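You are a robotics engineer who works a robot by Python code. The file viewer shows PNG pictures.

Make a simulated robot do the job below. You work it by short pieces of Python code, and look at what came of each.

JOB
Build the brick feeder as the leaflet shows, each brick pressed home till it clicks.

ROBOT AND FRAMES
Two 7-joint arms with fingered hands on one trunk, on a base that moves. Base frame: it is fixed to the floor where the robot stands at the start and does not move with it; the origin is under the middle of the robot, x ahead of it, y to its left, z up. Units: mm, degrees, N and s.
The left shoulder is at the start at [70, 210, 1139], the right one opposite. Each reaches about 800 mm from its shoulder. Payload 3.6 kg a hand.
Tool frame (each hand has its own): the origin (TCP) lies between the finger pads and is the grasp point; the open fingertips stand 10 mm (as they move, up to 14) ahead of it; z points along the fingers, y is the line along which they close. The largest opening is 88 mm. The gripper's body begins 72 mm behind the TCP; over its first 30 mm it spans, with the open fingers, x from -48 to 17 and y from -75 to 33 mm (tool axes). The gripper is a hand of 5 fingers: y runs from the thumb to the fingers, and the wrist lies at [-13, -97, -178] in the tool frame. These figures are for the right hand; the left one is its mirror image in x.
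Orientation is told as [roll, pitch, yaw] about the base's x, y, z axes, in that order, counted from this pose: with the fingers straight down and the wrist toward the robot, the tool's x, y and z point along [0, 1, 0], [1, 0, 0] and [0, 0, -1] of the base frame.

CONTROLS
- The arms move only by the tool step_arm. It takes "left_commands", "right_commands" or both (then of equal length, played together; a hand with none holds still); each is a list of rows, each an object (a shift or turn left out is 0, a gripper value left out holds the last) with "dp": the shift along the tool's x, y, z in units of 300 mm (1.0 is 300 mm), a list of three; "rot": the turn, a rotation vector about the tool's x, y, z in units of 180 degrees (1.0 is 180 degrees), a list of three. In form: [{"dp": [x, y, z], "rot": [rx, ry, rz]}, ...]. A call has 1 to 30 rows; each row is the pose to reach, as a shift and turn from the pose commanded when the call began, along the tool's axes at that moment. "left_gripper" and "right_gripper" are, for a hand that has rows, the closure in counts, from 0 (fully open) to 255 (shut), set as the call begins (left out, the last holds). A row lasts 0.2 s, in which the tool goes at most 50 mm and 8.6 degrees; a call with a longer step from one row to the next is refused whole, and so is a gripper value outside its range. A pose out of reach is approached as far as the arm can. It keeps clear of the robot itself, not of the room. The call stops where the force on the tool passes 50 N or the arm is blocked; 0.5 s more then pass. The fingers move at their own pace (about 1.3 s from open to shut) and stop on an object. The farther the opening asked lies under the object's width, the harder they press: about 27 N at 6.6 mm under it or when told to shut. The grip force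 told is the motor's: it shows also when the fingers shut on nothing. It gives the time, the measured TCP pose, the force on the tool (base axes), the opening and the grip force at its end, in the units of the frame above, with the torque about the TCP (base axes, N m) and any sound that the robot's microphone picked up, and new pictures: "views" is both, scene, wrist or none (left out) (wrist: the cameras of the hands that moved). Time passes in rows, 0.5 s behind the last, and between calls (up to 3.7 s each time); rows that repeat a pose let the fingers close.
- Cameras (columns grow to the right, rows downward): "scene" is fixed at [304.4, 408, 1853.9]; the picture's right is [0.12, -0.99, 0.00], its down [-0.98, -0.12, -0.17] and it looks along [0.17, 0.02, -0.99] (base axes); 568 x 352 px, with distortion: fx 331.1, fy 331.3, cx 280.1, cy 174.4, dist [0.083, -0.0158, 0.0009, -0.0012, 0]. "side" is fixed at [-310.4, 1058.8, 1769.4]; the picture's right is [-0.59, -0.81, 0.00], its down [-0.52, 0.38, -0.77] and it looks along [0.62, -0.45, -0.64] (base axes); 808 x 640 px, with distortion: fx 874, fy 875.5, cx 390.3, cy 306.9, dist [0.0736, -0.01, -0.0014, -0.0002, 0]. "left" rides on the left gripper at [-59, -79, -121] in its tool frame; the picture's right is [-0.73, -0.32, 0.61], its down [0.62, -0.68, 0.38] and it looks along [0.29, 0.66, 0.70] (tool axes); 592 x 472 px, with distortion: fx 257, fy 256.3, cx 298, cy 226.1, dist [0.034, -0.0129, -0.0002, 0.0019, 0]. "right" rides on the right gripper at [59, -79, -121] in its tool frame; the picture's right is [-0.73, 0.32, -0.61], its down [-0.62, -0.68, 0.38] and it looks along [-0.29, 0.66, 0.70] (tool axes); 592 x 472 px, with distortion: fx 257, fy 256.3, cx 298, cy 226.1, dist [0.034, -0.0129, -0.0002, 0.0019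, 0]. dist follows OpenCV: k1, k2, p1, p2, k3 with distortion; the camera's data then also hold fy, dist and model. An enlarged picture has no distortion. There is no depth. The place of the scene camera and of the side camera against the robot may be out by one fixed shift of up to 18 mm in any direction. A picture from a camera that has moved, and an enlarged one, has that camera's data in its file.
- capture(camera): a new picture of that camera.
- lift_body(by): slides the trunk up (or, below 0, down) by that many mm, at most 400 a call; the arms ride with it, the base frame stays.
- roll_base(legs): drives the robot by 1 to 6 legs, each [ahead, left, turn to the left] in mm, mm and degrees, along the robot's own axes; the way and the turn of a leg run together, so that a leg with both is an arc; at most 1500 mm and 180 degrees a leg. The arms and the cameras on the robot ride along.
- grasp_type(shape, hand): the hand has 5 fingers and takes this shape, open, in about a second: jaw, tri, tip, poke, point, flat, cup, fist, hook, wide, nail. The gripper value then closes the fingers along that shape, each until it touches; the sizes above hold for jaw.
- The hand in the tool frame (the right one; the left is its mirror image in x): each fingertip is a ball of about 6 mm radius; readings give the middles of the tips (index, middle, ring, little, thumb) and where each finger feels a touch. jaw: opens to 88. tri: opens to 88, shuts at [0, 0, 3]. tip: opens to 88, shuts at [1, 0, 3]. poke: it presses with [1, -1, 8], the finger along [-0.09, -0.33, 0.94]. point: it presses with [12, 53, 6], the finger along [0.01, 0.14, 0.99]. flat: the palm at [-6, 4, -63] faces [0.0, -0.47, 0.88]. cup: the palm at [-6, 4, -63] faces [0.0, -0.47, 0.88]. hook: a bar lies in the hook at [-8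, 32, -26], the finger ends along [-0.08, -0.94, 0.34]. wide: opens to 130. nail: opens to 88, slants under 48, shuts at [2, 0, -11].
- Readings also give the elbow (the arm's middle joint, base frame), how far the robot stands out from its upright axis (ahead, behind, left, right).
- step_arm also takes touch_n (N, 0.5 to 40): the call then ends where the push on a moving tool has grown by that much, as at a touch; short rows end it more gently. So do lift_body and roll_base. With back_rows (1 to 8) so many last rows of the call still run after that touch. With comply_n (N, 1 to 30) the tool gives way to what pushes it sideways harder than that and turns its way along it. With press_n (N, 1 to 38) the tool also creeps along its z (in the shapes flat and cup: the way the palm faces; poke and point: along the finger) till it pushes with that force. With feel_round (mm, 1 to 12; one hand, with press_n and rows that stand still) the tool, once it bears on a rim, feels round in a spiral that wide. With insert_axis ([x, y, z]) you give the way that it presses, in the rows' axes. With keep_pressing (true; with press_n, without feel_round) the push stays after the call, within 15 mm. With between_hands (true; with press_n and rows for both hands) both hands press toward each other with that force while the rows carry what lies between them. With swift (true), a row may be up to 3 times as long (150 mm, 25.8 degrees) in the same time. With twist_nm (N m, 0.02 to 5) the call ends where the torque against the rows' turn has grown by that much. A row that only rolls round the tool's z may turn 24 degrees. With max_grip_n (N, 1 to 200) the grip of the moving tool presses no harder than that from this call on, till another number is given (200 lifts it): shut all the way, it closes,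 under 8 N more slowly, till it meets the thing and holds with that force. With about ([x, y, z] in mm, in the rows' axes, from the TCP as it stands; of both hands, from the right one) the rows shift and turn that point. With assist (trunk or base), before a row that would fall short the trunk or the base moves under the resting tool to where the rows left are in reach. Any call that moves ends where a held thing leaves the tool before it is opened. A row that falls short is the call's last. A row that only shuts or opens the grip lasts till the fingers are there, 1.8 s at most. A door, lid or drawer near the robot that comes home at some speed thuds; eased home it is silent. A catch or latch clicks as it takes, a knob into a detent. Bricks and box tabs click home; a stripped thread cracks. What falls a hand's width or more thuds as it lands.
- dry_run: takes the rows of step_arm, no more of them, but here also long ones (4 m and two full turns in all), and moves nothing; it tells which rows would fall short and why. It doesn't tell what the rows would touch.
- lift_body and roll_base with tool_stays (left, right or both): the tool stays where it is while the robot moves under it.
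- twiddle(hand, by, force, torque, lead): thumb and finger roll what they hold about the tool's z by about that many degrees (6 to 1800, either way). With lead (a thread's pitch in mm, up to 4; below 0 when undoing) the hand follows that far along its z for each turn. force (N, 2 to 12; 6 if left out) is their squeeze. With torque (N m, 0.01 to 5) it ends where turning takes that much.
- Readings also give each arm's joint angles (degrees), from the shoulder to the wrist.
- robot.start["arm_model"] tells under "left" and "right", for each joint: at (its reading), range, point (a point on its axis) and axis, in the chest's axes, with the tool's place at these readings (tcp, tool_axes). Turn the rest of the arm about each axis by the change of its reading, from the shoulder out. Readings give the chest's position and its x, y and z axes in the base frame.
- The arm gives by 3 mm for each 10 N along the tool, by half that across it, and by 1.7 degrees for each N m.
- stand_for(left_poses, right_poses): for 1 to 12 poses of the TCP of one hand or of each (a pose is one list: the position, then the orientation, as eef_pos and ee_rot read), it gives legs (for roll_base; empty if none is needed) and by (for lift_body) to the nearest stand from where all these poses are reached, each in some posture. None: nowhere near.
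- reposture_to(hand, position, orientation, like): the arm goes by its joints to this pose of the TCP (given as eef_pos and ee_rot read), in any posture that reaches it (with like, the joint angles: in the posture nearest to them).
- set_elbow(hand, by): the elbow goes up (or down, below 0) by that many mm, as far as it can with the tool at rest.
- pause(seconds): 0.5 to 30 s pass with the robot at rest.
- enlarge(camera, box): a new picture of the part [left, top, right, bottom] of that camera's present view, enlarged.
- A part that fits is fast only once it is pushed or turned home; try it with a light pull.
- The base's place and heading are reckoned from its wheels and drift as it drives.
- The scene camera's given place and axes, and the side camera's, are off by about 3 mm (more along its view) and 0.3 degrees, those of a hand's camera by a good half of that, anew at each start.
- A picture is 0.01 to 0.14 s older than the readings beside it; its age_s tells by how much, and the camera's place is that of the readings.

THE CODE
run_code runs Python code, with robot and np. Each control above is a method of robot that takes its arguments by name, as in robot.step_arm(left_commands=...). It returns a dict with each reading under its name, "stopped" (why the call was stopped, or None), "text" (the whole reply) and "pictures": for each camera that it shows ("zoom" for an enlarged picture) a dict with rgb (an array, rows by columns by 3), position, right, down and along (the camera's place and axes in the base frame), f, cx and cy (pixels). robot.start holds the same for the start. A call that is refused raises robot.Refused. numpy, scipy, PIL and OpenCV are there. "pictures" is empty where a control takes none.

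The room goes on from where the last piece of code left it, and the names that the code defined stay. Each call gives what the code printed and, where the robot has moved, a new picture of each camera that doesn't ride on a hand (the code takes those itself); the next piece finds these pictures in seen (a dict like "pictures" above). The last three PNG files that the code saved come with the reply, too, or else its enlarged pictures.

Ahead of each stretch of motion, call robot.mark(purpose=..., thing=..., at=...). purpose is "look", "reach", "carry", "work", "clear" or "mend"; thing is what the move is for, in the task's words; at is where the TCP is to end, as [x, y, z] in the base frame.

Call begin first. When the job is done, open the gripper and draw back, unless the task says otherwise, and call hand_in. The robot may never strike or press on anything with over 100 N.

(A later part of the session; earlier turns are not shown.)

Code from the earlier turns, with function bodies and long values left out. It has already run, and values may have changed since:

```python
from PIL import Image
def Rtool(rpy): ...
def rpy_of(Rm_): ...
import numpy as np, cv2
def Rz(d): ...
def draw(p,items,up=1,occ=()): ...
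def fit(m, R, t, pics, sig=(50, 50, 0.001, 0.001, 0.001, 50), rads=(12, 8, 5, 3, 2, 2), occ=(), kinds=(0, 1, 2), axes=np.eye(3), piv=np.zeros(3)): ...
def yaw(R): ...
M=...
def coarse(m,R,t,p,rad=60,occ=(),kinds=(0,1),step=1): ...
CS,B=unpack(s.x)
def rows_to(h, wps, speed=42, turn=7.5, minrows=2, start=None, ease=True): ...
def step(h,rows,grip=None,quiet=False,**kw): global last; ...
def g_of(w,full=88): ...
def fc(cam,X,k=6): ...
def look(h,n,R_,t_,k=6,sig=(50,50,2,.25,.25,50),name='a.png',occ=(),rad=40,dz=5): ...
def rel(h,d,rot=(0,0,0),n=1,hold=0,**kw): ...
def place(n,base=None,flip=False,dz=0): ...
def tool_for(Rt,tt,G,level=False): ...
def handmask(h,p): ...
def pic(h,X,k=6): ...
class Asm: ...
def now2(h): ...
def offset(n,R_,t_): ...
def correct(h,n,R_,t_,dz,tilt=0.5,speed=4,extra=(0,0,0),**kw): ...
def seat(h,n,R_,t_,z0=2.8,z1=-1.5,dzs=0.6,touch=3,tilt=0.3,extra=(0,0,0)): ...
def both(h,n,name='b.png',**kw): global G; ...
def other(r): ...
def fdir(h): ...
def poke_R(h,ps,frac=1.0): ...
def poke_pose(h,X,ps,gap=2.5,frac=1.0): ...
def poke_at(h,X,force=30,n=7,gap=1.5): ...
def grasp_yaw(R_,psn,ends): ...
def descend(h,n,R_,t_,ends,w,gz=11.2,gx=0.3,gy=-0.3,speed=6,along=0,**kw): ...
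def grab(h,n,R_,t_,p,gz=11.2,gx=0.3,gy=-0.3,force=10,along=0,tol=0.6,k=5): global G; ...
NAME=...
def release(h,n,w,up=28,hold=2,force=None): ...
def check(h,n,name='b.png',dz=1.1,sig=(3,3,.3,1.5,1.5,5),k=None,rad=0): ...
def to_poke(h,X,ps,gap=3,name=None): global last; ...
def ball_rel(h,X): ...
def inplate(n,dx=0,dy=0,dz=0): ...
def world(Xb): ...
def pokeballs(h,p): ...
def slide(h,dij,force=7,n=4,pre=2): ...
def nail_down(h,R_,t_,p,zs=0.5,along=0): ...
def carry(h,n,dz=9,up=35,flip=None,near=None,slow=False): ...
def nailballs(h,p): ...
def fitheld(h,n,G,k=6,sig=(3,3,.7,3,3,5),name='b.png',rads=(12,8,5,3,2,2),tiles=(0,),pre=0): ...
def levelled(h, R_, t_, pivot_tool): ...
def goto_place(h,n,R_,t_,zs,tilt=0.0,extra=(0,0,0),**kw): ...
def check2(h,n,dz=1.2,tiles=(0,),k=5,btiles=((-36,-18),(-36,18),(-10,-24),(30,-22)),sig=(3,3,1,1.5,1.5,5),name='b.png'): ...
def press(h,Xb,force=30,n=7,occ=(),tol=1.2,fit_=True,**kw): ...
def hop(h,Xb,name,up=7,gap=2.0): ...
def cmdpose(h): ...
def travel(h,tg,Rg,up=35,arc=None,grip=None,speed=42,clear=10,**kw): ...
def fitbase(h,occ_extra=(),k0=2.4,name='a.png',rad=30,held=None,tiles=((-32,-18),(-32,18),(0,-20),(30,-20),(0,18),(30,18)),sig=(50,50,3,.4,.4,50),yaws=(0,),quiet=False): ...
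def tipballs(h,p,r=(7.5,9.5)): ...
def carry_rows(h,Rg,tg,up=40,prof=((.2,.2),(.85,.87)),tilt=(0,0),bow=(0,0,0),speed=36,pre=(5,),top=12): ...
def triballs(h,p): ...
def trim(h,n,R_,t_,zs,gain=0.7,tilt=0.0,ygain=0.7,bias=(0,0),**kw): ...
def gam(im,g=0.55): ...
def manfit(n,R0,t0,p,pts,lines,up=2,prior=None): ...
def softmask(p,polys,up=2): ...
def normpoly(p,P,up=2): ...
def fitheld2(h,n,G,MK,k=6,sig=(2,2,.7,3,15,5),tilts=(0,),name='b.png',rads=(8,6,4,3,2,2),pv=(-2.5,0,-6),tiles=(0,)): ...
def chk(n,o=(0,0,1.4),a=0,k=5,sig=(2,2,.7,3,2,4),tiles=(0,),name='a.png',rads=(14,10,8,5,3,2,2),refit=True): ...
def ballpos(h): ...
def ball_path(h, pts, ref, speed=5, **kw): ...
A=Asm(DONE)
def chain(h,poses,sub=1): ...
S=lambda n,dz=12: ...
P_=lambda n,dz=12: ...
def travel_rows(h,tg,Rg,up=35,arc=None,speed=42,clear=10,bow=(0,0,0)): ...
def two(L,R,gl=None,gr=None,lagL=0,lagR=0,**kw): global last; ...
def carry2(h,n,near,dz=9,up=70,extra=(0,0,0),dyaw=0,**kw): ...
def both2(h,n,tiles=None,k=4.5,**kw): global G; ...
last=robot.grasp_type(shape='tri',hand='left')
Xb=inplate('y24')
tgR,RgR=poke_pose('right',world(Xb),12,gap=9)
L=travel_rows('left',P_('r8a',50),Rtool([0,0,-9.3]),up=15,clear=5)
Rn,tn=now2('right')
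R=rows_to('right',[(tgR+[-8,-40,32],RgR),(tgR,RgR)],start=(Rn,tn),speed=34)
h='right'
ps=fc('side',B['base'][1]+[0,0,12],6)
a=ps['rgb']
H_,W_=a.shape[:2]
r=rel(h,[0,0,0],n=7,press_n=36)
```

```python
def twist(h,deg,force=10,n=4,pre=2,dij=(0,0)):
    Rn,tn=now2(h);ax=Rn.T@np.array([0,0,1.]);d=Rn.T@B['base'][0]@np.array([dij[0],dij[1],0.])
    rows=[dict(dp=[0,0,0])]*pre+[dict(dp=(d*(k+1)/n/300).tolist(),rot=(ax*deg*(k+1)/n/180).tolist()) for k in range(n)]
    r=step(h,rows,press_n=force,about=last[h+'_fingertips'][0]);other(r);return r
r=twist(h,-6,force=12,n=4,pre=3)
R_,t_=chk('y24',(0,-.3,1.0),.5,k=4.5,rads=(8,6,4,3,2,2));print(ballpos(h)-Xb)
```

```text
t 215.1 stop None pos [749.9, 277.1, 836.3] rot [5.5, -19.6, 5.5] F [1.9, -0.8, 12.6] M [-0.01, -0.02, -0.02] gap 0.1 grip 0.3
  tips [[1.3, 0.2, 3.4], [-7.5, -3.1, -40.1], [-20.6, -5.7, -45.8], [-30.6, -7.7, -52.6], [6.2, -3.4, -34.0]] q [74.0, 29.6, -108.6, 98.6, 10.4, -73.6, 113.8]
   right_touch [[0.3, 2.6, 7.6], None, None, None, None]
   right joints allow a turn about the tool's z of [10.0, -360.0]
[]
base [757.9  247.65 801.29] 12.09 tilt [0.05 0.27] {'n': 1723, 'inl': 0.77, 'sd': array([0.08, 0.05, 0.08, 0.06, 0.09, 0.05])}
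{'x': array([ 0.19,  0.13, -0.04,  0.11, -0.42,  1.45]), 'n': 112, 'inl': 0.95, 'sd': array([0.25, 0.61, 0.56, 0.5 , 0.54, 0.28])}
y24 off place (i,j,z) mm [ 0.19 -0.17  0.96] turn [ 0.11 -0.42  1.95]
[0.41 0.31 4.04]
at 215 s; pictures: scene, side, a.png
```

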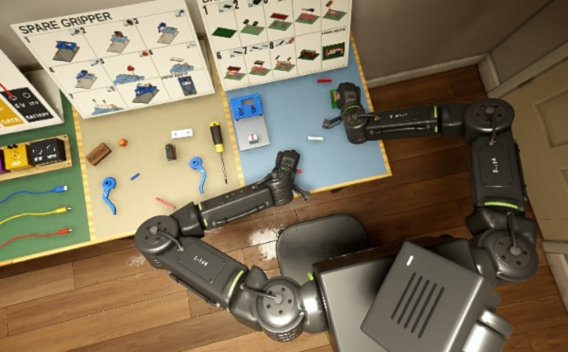

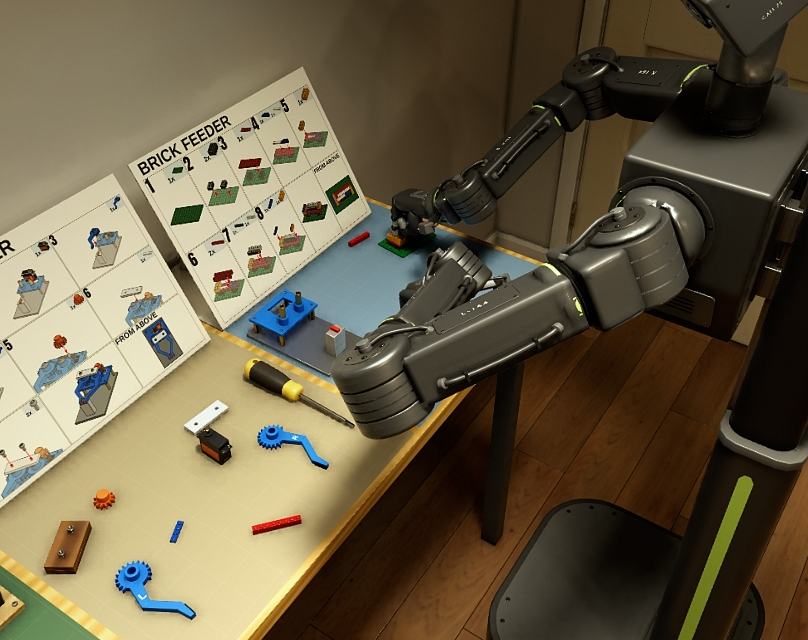

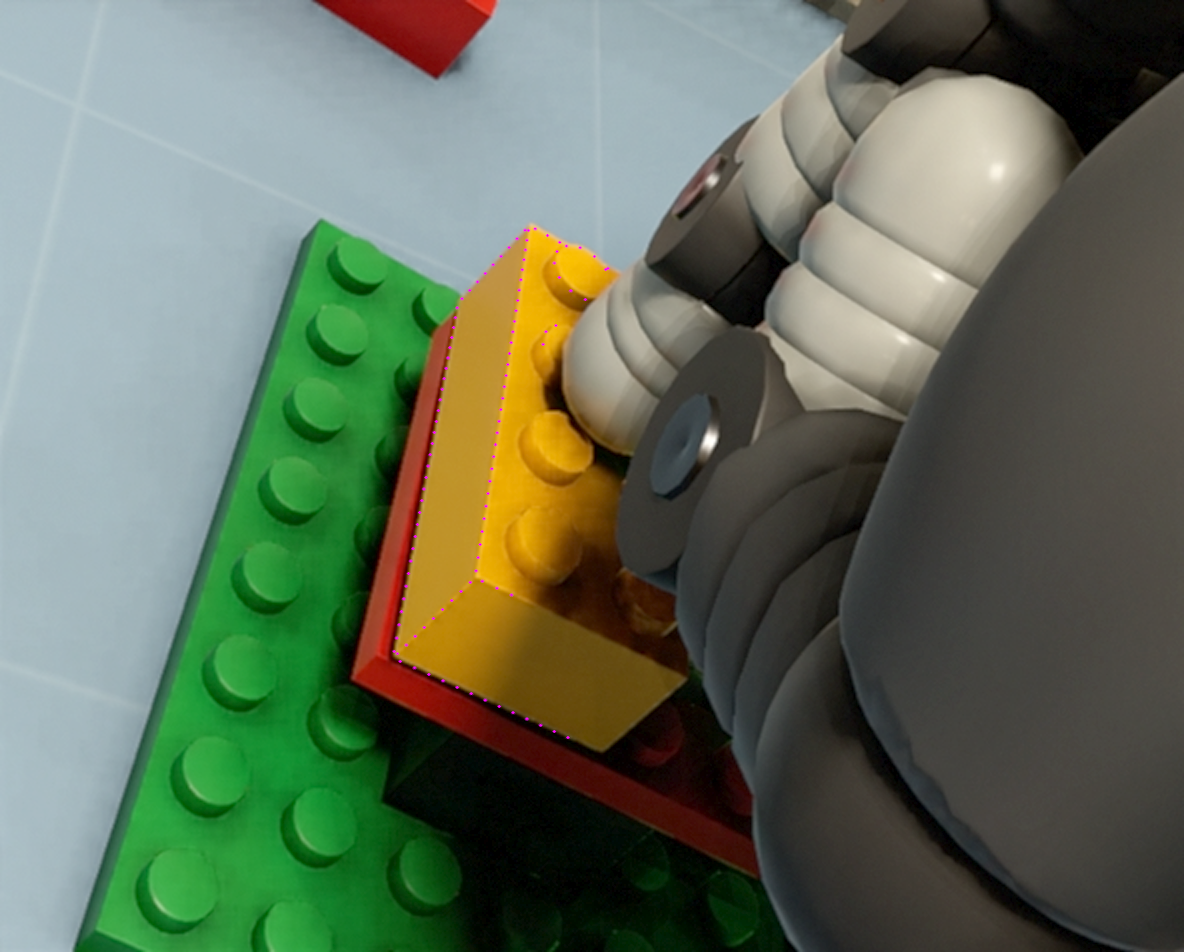

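```python
ref=place('y24',(np.eye(3),np.zeros(3)))[1];b0=ballpos(h)-ref;print(b0)
robot.mark(purpose='mend',thing=NAME['y24'],at=world(ref+[-3.5,-23,10]).tolist())
r=ball_path(h,[(b0[0],b0[1],22),(-2,-20,22),(-3,-24.5,16),(-3.2,-24.0,8)],ref,speed=10)
SZ=(2,2,.1,.7,.7,4)
R_,t_=chk('y24',(0,-.8,1.65),1.9,k=4.5,sig=SZ,rads=(6,4,3,2,2));print(ballpos(h)-ref)
```

```text
[ 0.41  0.31 16.44]
t 217.1 stop None pos [725.2, 276.3, 826.9] rot [5.5, -19.1, 5.6] F [-0.1, -0.4, 0.3] M [0.0, 0.01, -0.01] gap 0.1 grip 0.1
  tips [[2.1, 0.6, 2.1], [-7.5, -3.1, -40.1], [-20.6, -5.7, -45.8], [-30.6, -7.7, -52.6], [6.2, -3.4, -34.0]] q [72.2, 29.5, -109.4, 101.9, 8.6, -77.2, 115.8]
   right joints allow a turn about the tool's z of [60.0, -360.0]
base [752.66 249.3  801.72] 12.5 tilt [-0.14 -0.42] {'n': 527, 'inl': 0.63, 'sd': array([0.18, 0.06, 0.15, 0.09, 0.16, 0.09])}
{'x': array([ 0.35,  0.12, -0.  , -0.24, -0.66, -1.96]), 'n': 92, 'inl': 0.84, 'sd': array([0.14, 0.3 , 0.1 , 0.63, 0.53, 0.5 ])}
y24 off place (i,j,z) mm [ 0.35 -0.68  1.65] turn [-0.26 -0.64 -0.06]
[ -1.88 -18.43   5.85]
at 217 s; pictures: scene, side, a.png
```

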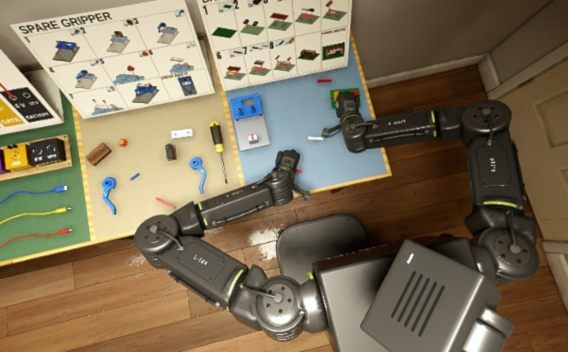

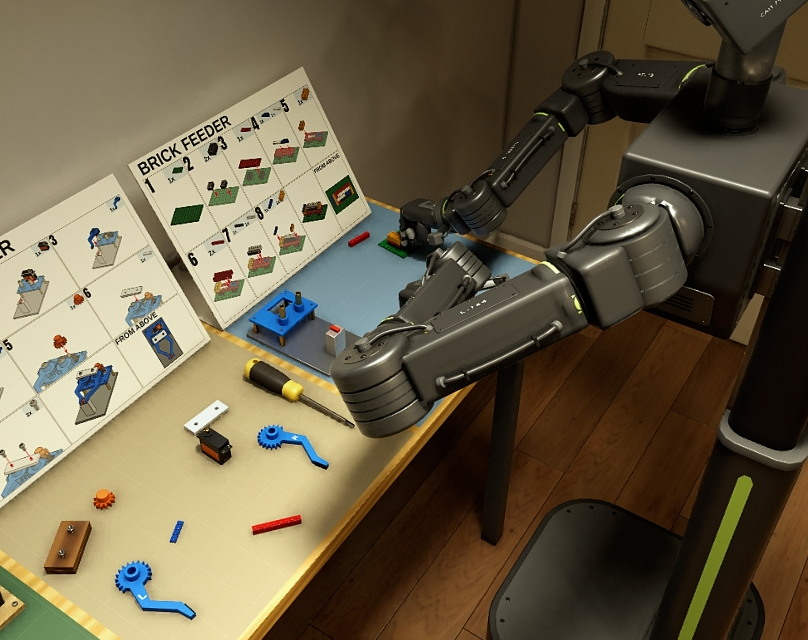

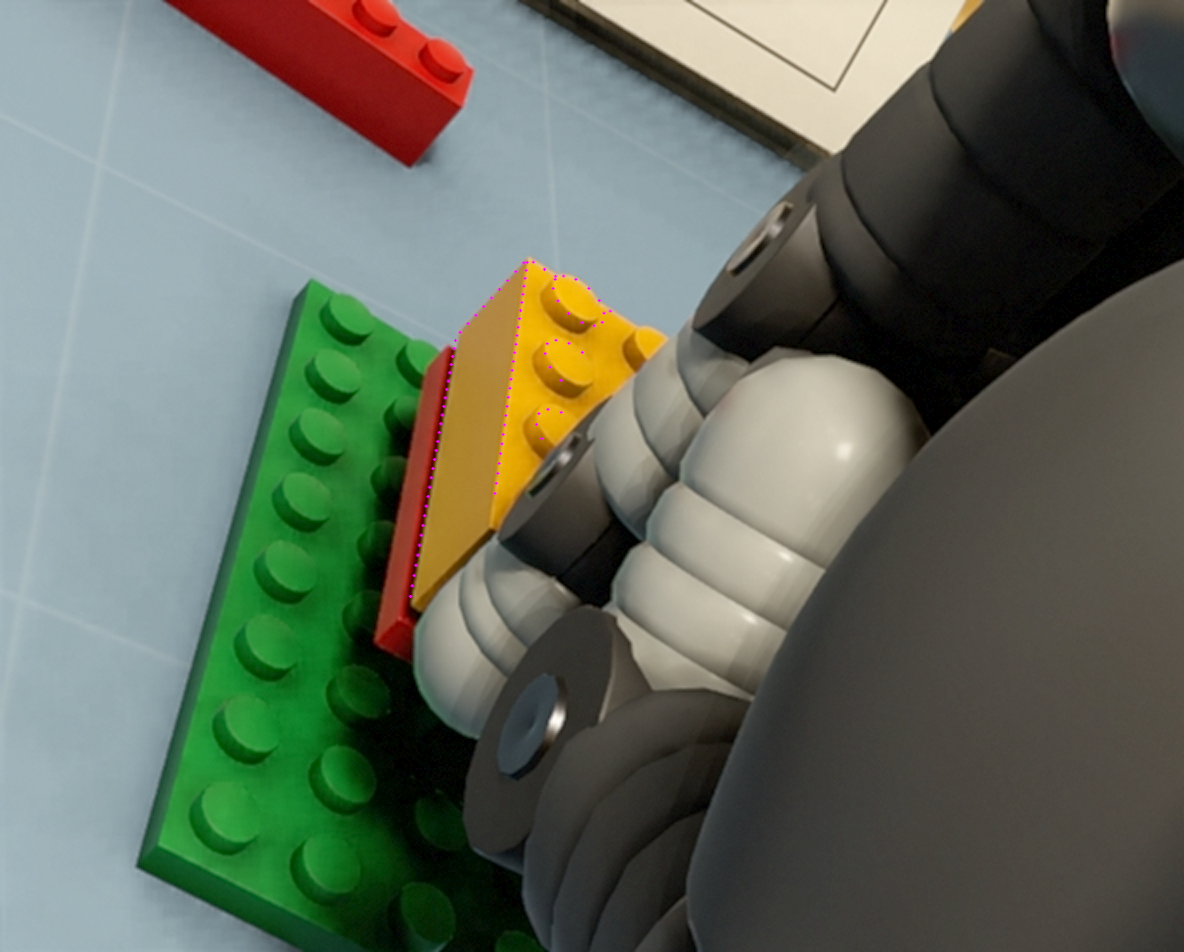

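```python
TRL=((-42,-24),(-42,0),(-42,22),(-30,-26))
B['base']=(Rz(12.09-90),np.array([758.3,248.5,801.0]))
fitbase(h,occ_extra=[(M['y24'],)+place('y24',dz=1.6)],tiles=TRL,rad=10,k0=3.2,name='b.png')
R_,t_=chk('y24',(0,-.4,1.65),1.0,k=5.5,sig=SZ,rads=(6,4,3,2,2),refit=False);print(ballpos(h)-ref)
```

```text
base [746.36 250.01 807.06] 12.18 tilt [ 0.74 -0.4 ] {'n': 641, 'inl': 0.71, 'sd': array([0.48, 0.06, 0.53, 0.31, 0.2 , 0.12])}
{'x': array([-0.41, -1.82, -0.01,  0.11, -0.34, -1.86]), 'n': 72, 'inl': 0.6, 'sd': array([0.12, 0.3 , 0.1 , 0.51, 0.53, 0.23])}
y24 off place (i,j,z) mm [-0.41 -2.22  1.64] turn [ 0.1  -0.35 -0.86]
[  0.24 -12.88   0.22]
at 217 s; pictures: b.png, a.png
```

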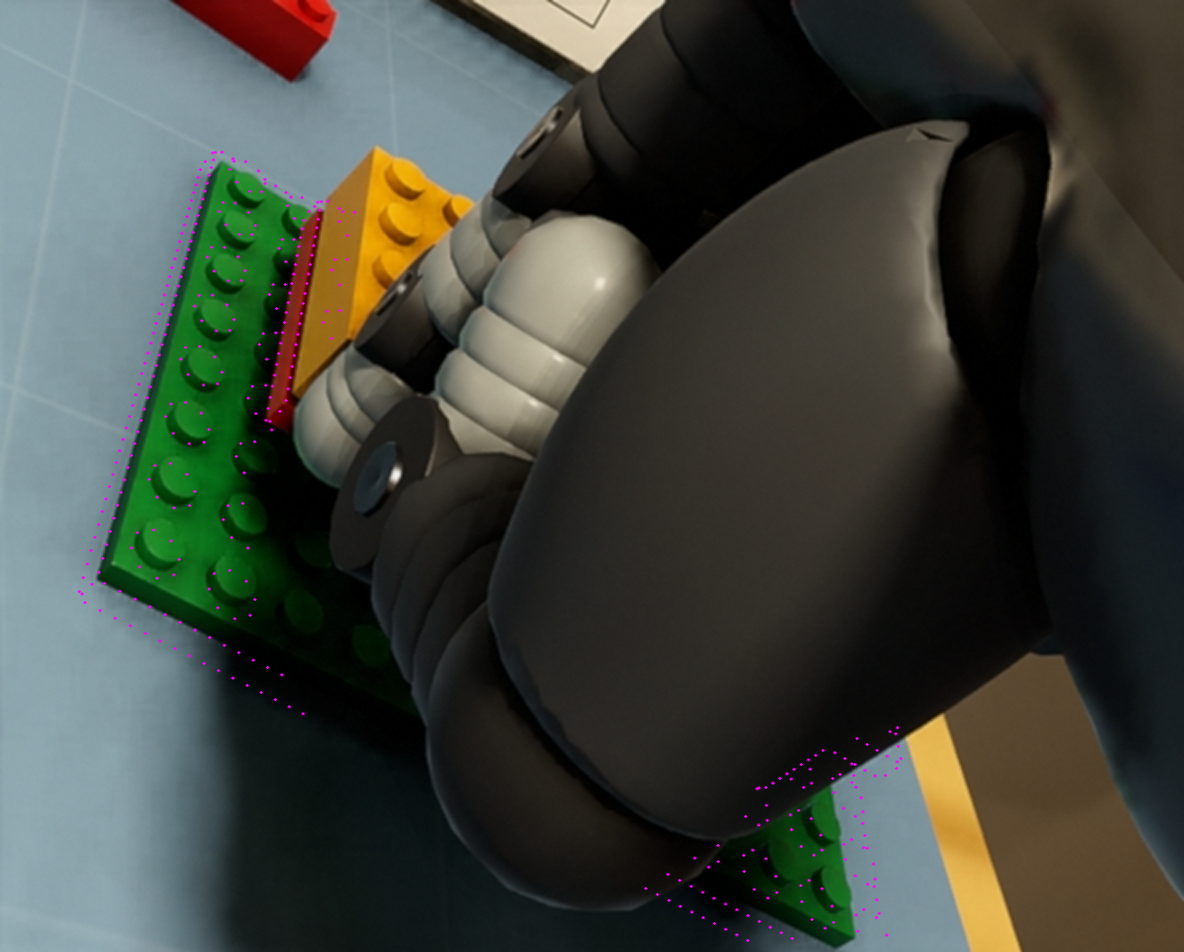

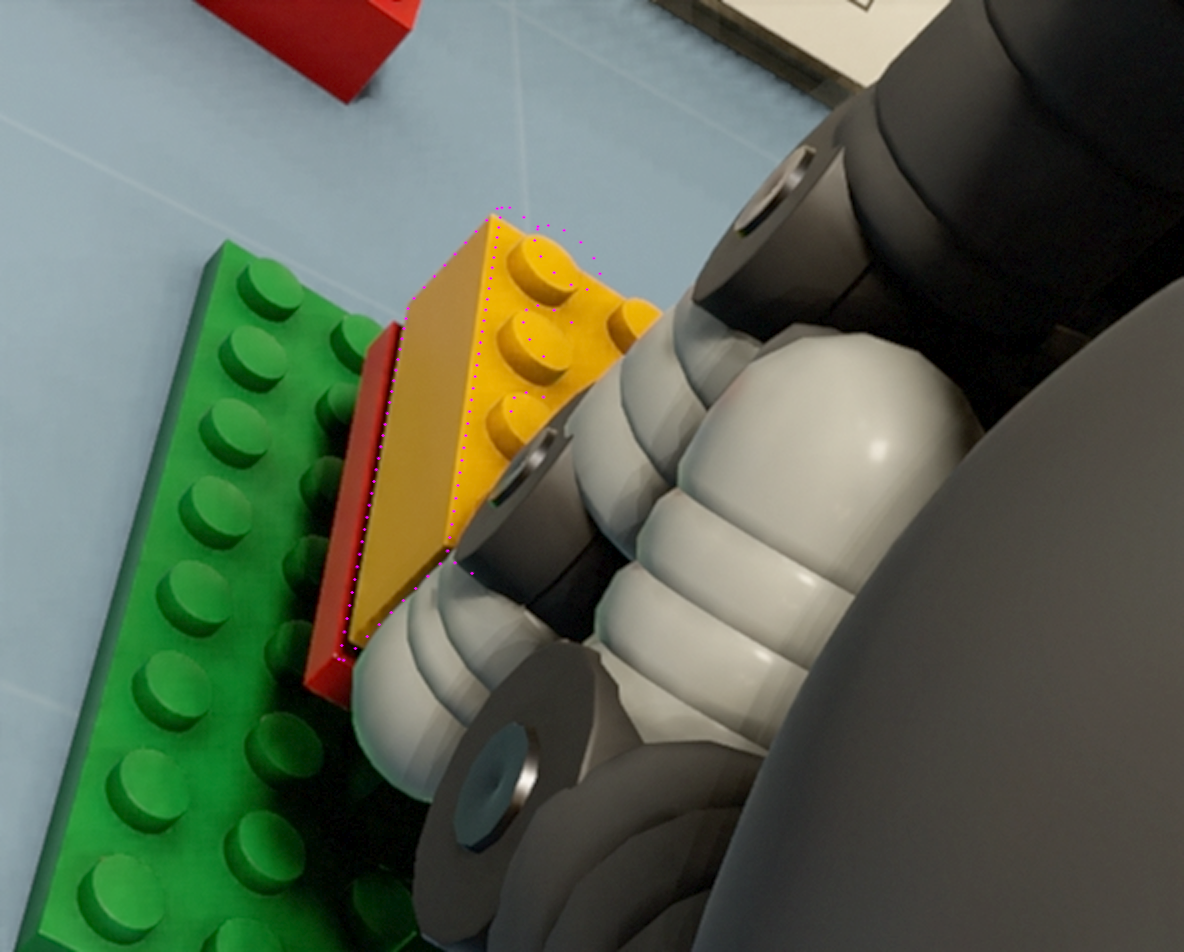

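```python
def fitbase2(h,occ_extra=(),tiles=TRL,z=801.0,k0=3.2,rad=25,name='b.png',held=None,init=None):
    Rb,tb=init or B['base'];Rb=Rz(yaw(Rb));tb=np.r_[tb[:2],z];p0=pic(h,tb+[0,0,12],k0);oc=tipballs(h,p0)+list(occ_extra)
    if held: oc.append((M[held[0]],p0['tool'][0]@held[1][0],p0['tool'][1]+p0['tool'][0]@held[1][1]))
    tb,s_=coarse(A,Rb,tb,p0,rad=rad,occ=oc,kinds=(0,1))
    Rb,tb,inf=fit(A,Rb,tb,[p0],occ=oc,sig=(50,50,.05,.1,.1,50),rads=(6,4,3,2))
    ps=[p0]+[pic(h,tb+Rb@np.array([x,y,10.]),5) for x,y in tiles]
    Rb,tb,inf=fit(A,Rb,tb,ps,occ=oc,sig=(50,50,1.5,.2,.2,50),rads=(4,3,2,2));print('base',tb,round(yaw(Rb)+90,2),'tilt',Rb[:2,2]*57.3,{k:inf[k] for k in('n','inl','sd')})
    B['base']=(Rb,tb)
    if name: Image.fromarray(draw(p0,[(A,Rb,tb)],2,occ=oc)).save(name)
    return Rb,tb,p0
fitbase2(h,occ_extra=[(M['y24'],)+place('y24',dz=1.6)],init=(Rz(12.09-90),np.array([758.3,248.5,801.0])))
R_,t_=chk('y24',(0,-.4,1.65),1.0,k=5.5,sig=SZ,rads=(6,4,3,2,2),refit=False);print(ballpos(h)-ref)
```

```text
base [757.09 248.04 799.31] 12.43 tilt [-0.04  0.21] {'n': 1234, 'inl': 0.82, 'sd': array([0.21, 0.04, 0.17, 0.08, 0.1 , 0.07])}
{'x': array([-0.08, -0.03, -0.  , -0.18, -0.19, -1.1 ]), 'n': 94, 'inl': 0.93, 'sd': array([0.11, 0.23, 0.1 , 0.52, 0.43, 0.36])}
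y24 off place (i,j,z) mm [-0.08 -0.43  1.65] turn [-0.18 -0.19 -0.1 ]
[ -3.8  -22.62   8.55]
at 217 s; pictures: b.png, a.png
```

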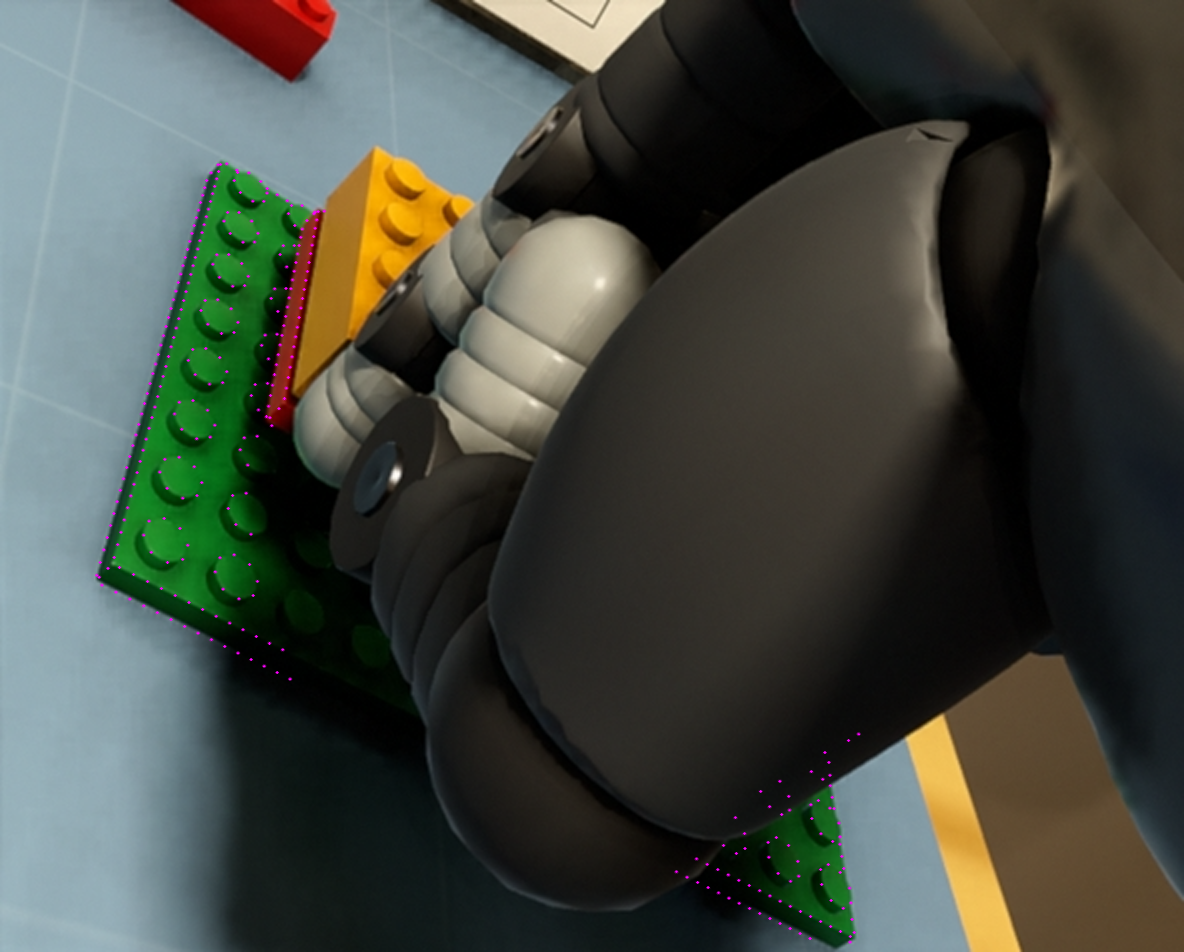

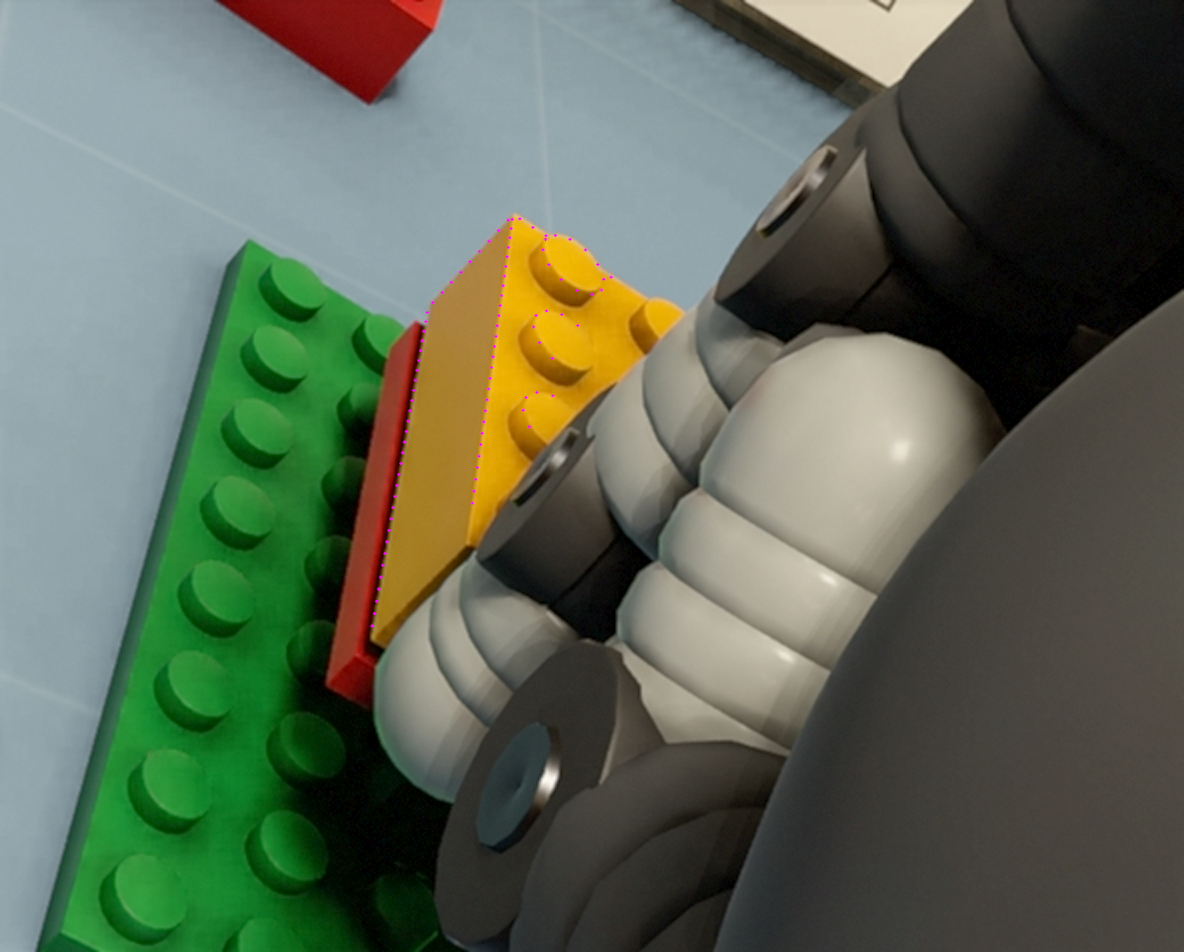

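```python
robot.mark(purpose='work',thing=NAME['y24'],at=world(ref+[0,0,16]).tolist())
r=ball_path(h,[(-3.5,-24,15),(-2.5,-20,22),(-0.3,-3,22),(0,-0.3,18.2)],ref,speed=10,quiet=True)
fitbase2(h,occ_extra=[(M['y24'],)+place('y24',dz=1.6)],name=None)
R_,t_=chk('y24',(0,0,1.3),0,k=5,sig=SZ,rads=(6,4,3,2,2),refit=False);print(ballpos(h)-ref)
```

```text
base [756.79 248.46 800.98] 12.55 tilt [0.06 0.28] {'n': 1868, 'inl': 0.77, 'sd': array([0.09, 0.04, 0.1 , 0.07, 0.09, 0.05])}
{'x': array([ 0.11, -0.01, -0.01, -0.14, -0.2 , -0.12]), 'n': 117, 'inl': 0.93, 'sd': array([0.09, 0.16, 0.1 , 0.35, 0.4 , 0.23])}
y24 off place (i,j,z) mm [ 0.11 -0.01  1.29] turn [-0.14 -0.2  -0.12]
[ 0.23 -3.52 18.13]
at 219 s; pictures: scene, side, a.png
```

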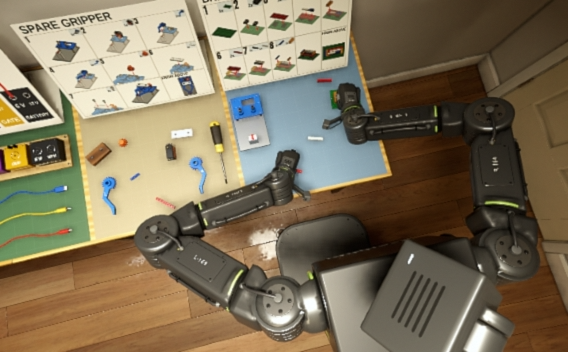

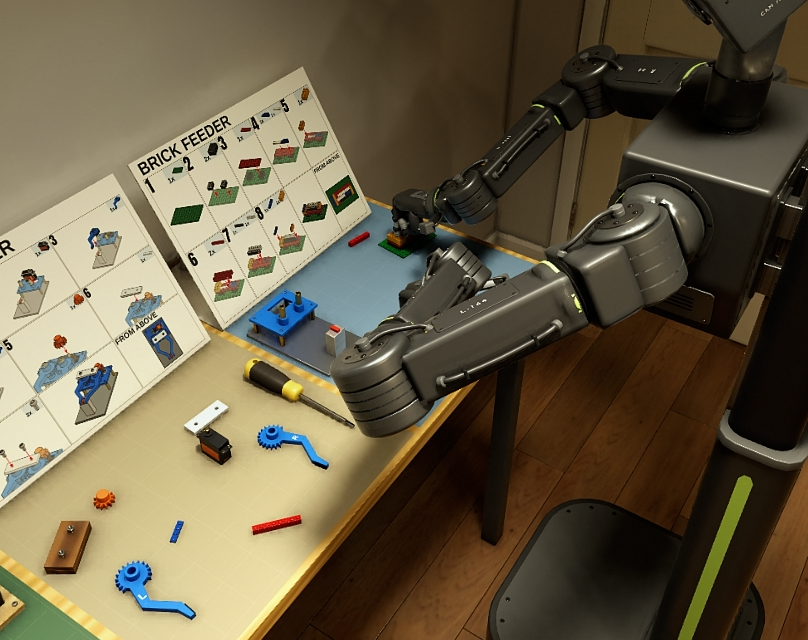

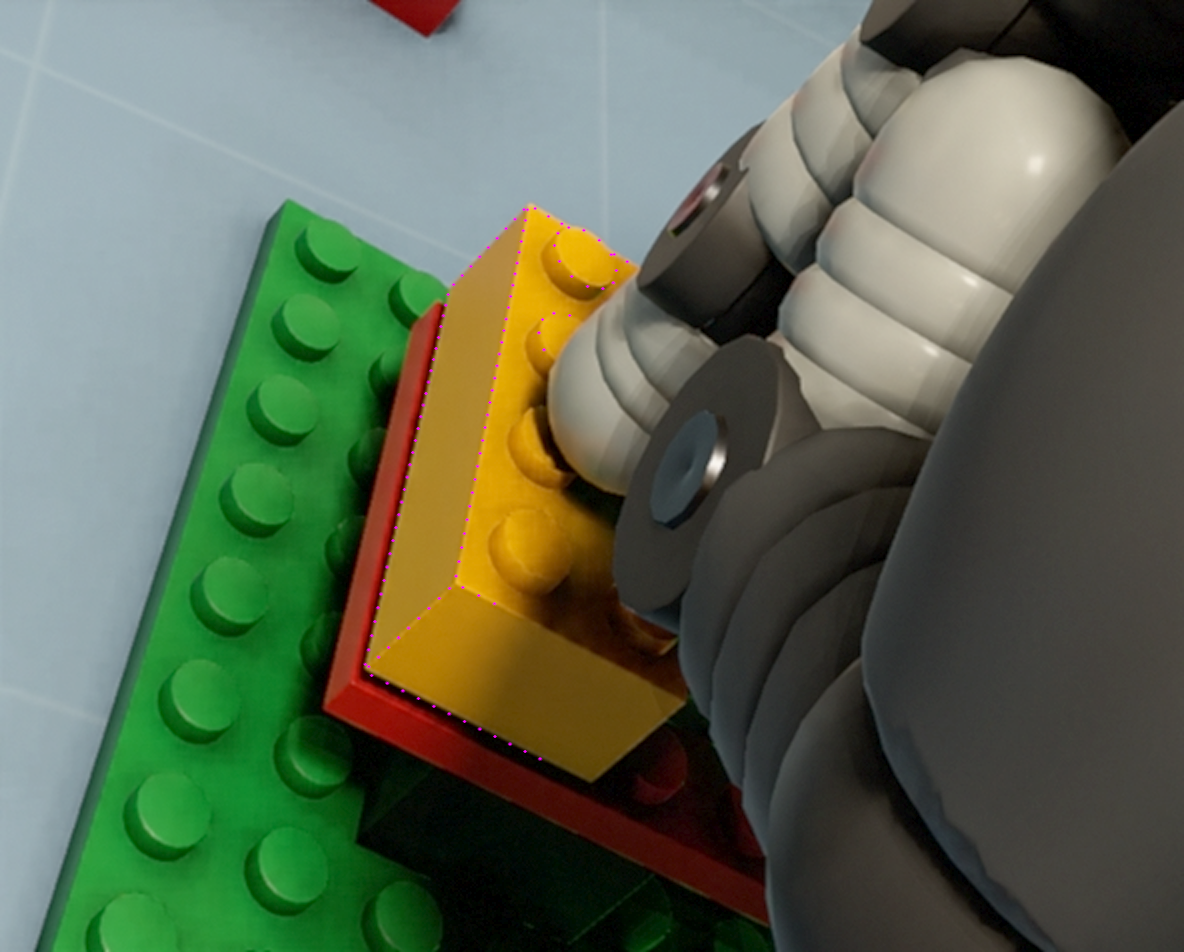

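```python
r=ball_path(h,[(0,-1.2,18.2),(0,-0.3,17.3)],ref,speed=6,quiet=True)
r=rel(h,[0,0,0],n=8,press_n=38);other(r)
fitbase2(h,occ_extra=[(M['y24'],)+place('y24',dz=.6)],name=None)
R_,t_=chk('y24',(0,0,.5),0,k=5,sig=(.15,.15,1,2,2,.5),rads=(8,6,4,3,2,2),refit=False);print(ballpos(h)-ref)
```

```text
t 221.3 stop None pos [748.9, 278.0, 833.7] rot [5.5, -20.4, 5.5] F [-4.9, -2.9, 36.6] M [0.0, -0.19, 0.0] gap 0.1 grip 0.0
  tips [[2.2, 0.7, 3.1], [-7.5, -3.1, -40.1], [-20.6, -5.7, -45.8], [-30.6, -7.7, -52.6], [5.6, -3.0, -33.9]] q [72.5, 29.0, -108.5, 96.9, 8.6, -73.2, 114.2]
   left_mean force [0.06, -0.12, 0.04]
   right_mean force [-3.08, -1.27, 26.0]
   right_touch [[0.1, 4.0, 7.8], None, None, None, None]
   right joints allow a turn about the tool's z of [70.0, -360.0]
   heard click
['heard: click']
base [756.96 248.95 800.68] 12.57 tilt [0.07 0.26] {'n': 1817, 'inl': 0.75, 'sd': array([0.1 , 0.04, 0.1 , 0.06, 0.08, 0.05])}
{'x': array([ 0.09, -0.03, -0.6 , -0.51, -0.57, -0.04]), 'n': 104, 'inl': 0.92, 'sd': array([0.09, 0.14, 0.19, 0.42, 0.49, 0.22])}
y24 off place (i,j,z) mm [ 0.09 -0.03 -0.1 ] turn [-0.51 -0.57 -0.04]
[-0.49  0.28 14.31]
at 221 s; pictures: scene, side, a.png
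```

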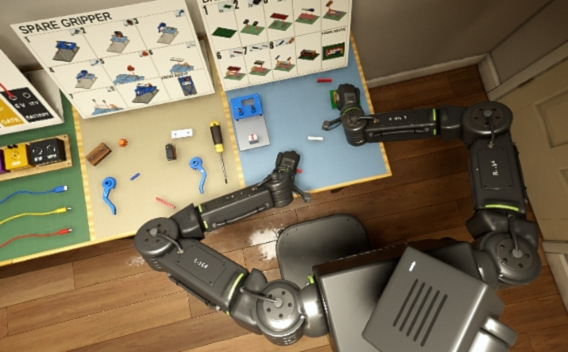

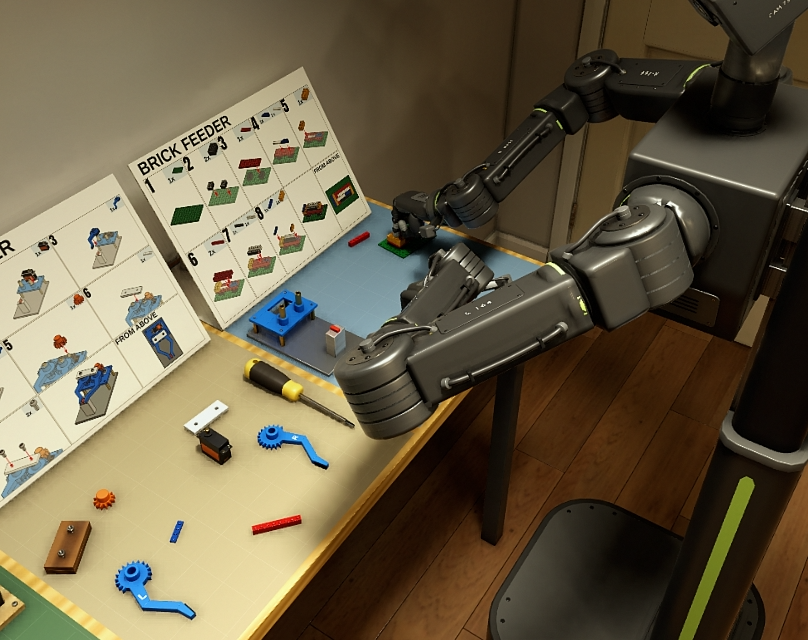

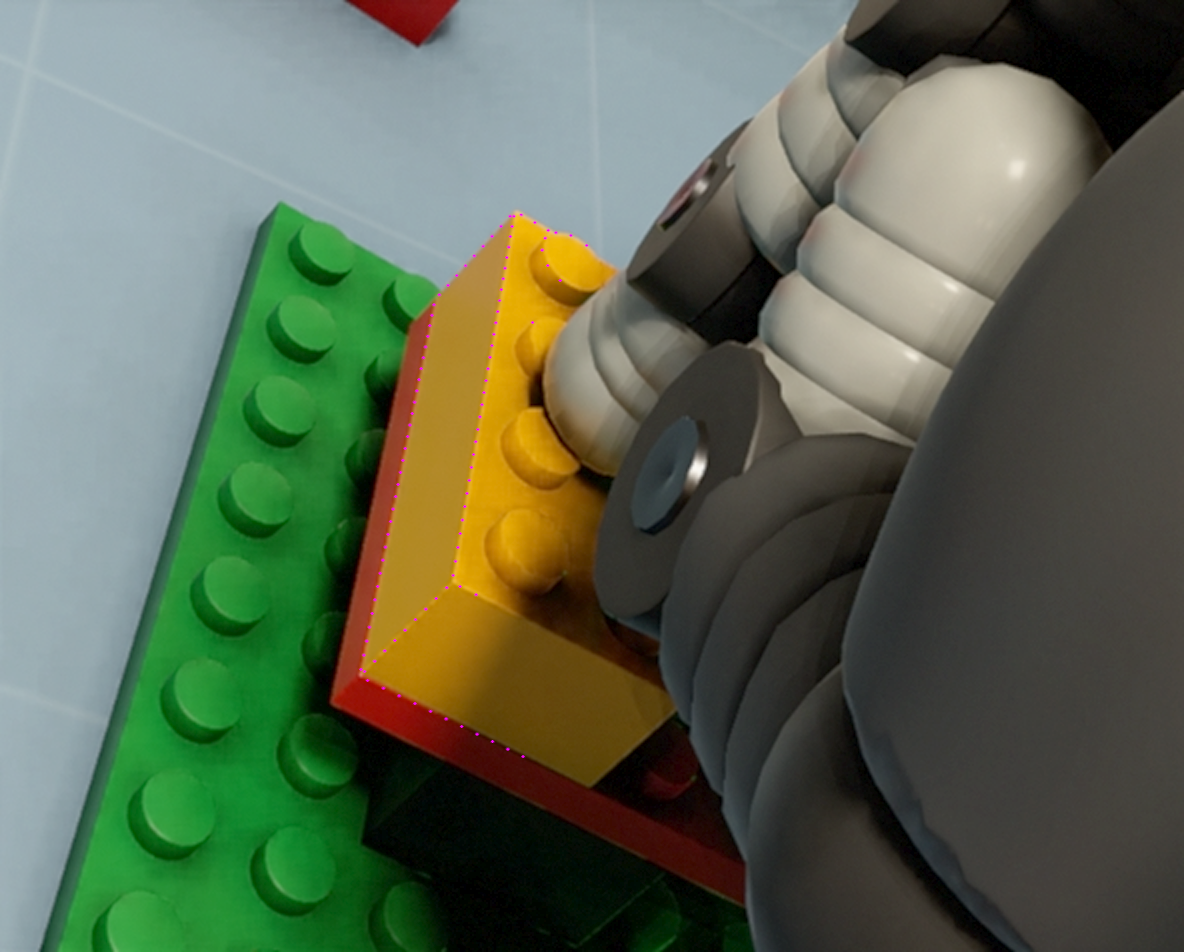

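```python
DONE=['blk1','blk2','red','slope','tile','y24'];A=Asm(DONE)
h='left'
R_,t_,p=look(h,'r8a',*B['r8a'],k=3.2,rad=40)
def along_left(R_,ps):
    # +1 if the brick's own x axis points to the hand's left
    return np.sign(R_[:,0]@Rtool([0,0,ps])[:,0])
sg=along_left(R_,-9);print(sg)
Rn,tn=now2(h);Rg=Rtool([0,0,grasp_yaw(R_,rpy_of(Rn)[2],False)])
tg=t_+R_@np.array([8*sg,0,0])-Rg@np.array([0,-.3,24])
print(tn,tg,last['chest position'])
```

```text
r8a [497.4  394.97 800.22] -99.46 {'x': array([-0.3 ,  0.47,  1.11, -0.02, -0.08, -0.12]), 'n': 227, 'inl': 0.89, 'sd': array([0.54, 0.14, 0.98, 0.25, 0.24, 0.27])}
  tool [493.86 399.56 847.24] [ 0.19 -0.32 -9.4 ] in tool [-4.11  3.98 47.03] rel yaw -90.06
-1.0
[493.86 399.56 847.24] [499.01 402.81 824.22] [164.2, 165.1, 1182.4]
at 221 s; pictures: a.png
```

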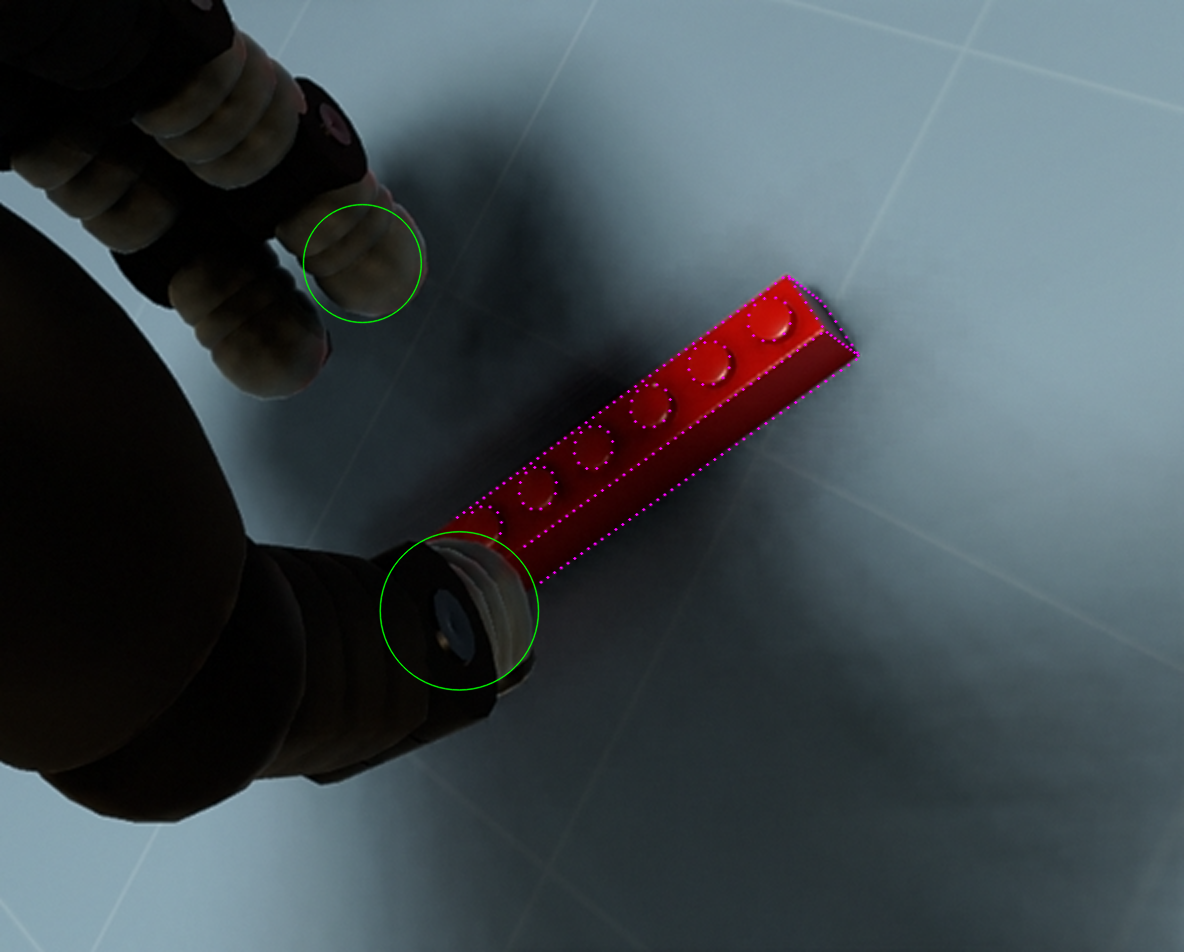

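```python
PARK=np.array([700.,60,890]);RP=poke_R('right',12,1.0)
R=travel_rows('right',PARK,RP,up=40,clear=14)
tn0=np.array([497.5,397.7,845.2]);L=rows_to('left',[(tg+[0,0,-4],Rg)],start=(Rn,tn0),speed=6)
robot.mark(purpose='reach',thing=NAME['r8a'],at=(tg-[0,0,12]).tolist())
r=two(L,R,gl=g_of(22),lagL=3)
R_,t_,p=look(h,'r8a',R_,t_,k=3.6,rad=40)
```

```text
11 rows
t 224.0 stop None pos [498.8, 399.1, 824.0] rot [0.0, -0.1, -9.4] F [-1.6, -0.1, 0.1] M [0.01, 0.01, 0.02] gap 22.3 grip 0.1
  tips [[-7.6, 16.3, 2.3], [6.5, 17.2, 3.2], [20.6, -6.3, -45.9], [30.9, -6.9, -52.2], [0.0, -17.4, 1.9]] q [58.2, 53.0, -95.7, 129.4, 21.6, -58.3, 63.2]
   left joints allow a turn about the tool's z of [40.0, -20.0]
   right joints allow a turn about the tool's z of [40.0, -40.0]
t 224.0 stop None pos [703.6, 58.4, 890.4] rot [5.5, -18.2, 10.8] F [-0.3, 0.9, -0.1] M [0.0, 0.0, 0.03] gap 0.1 grip 0.1
  tips [[2.2, 0.7, 3.1], [-7.5, -3.1, -40.1], [-20.6, -5.7, -45.8], [-30.6, -7.7, -52.6], [6.6, -2.7, -34.7]] q [77.1, 77.8, -111.6, 131.5, 0.9, -56.8, 102.9]
   left joints allow a turn about the tool's z of [40.0, -20.0]
   right joints allow a turn about the tool's z of [40.0, -40.0]
r8a [498.43 393.45 799.51] -99.42 {'x': array([ 0.01,  0.32, -0.72,  0.01, -0.06,  0.04]), 'n': 223, 'inl': 0.83, 'sd': array([0.43, 0.11, 0.7 , 0.24, 0.24, 0.25])}
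  tool [499.96 400.79 822.05] [ 0.16 -0.07 -9.32] in tool [-7.55 -0.34 22.52] rel yaw -90.1
at 224 s; pictures: scene, side, a.png
```

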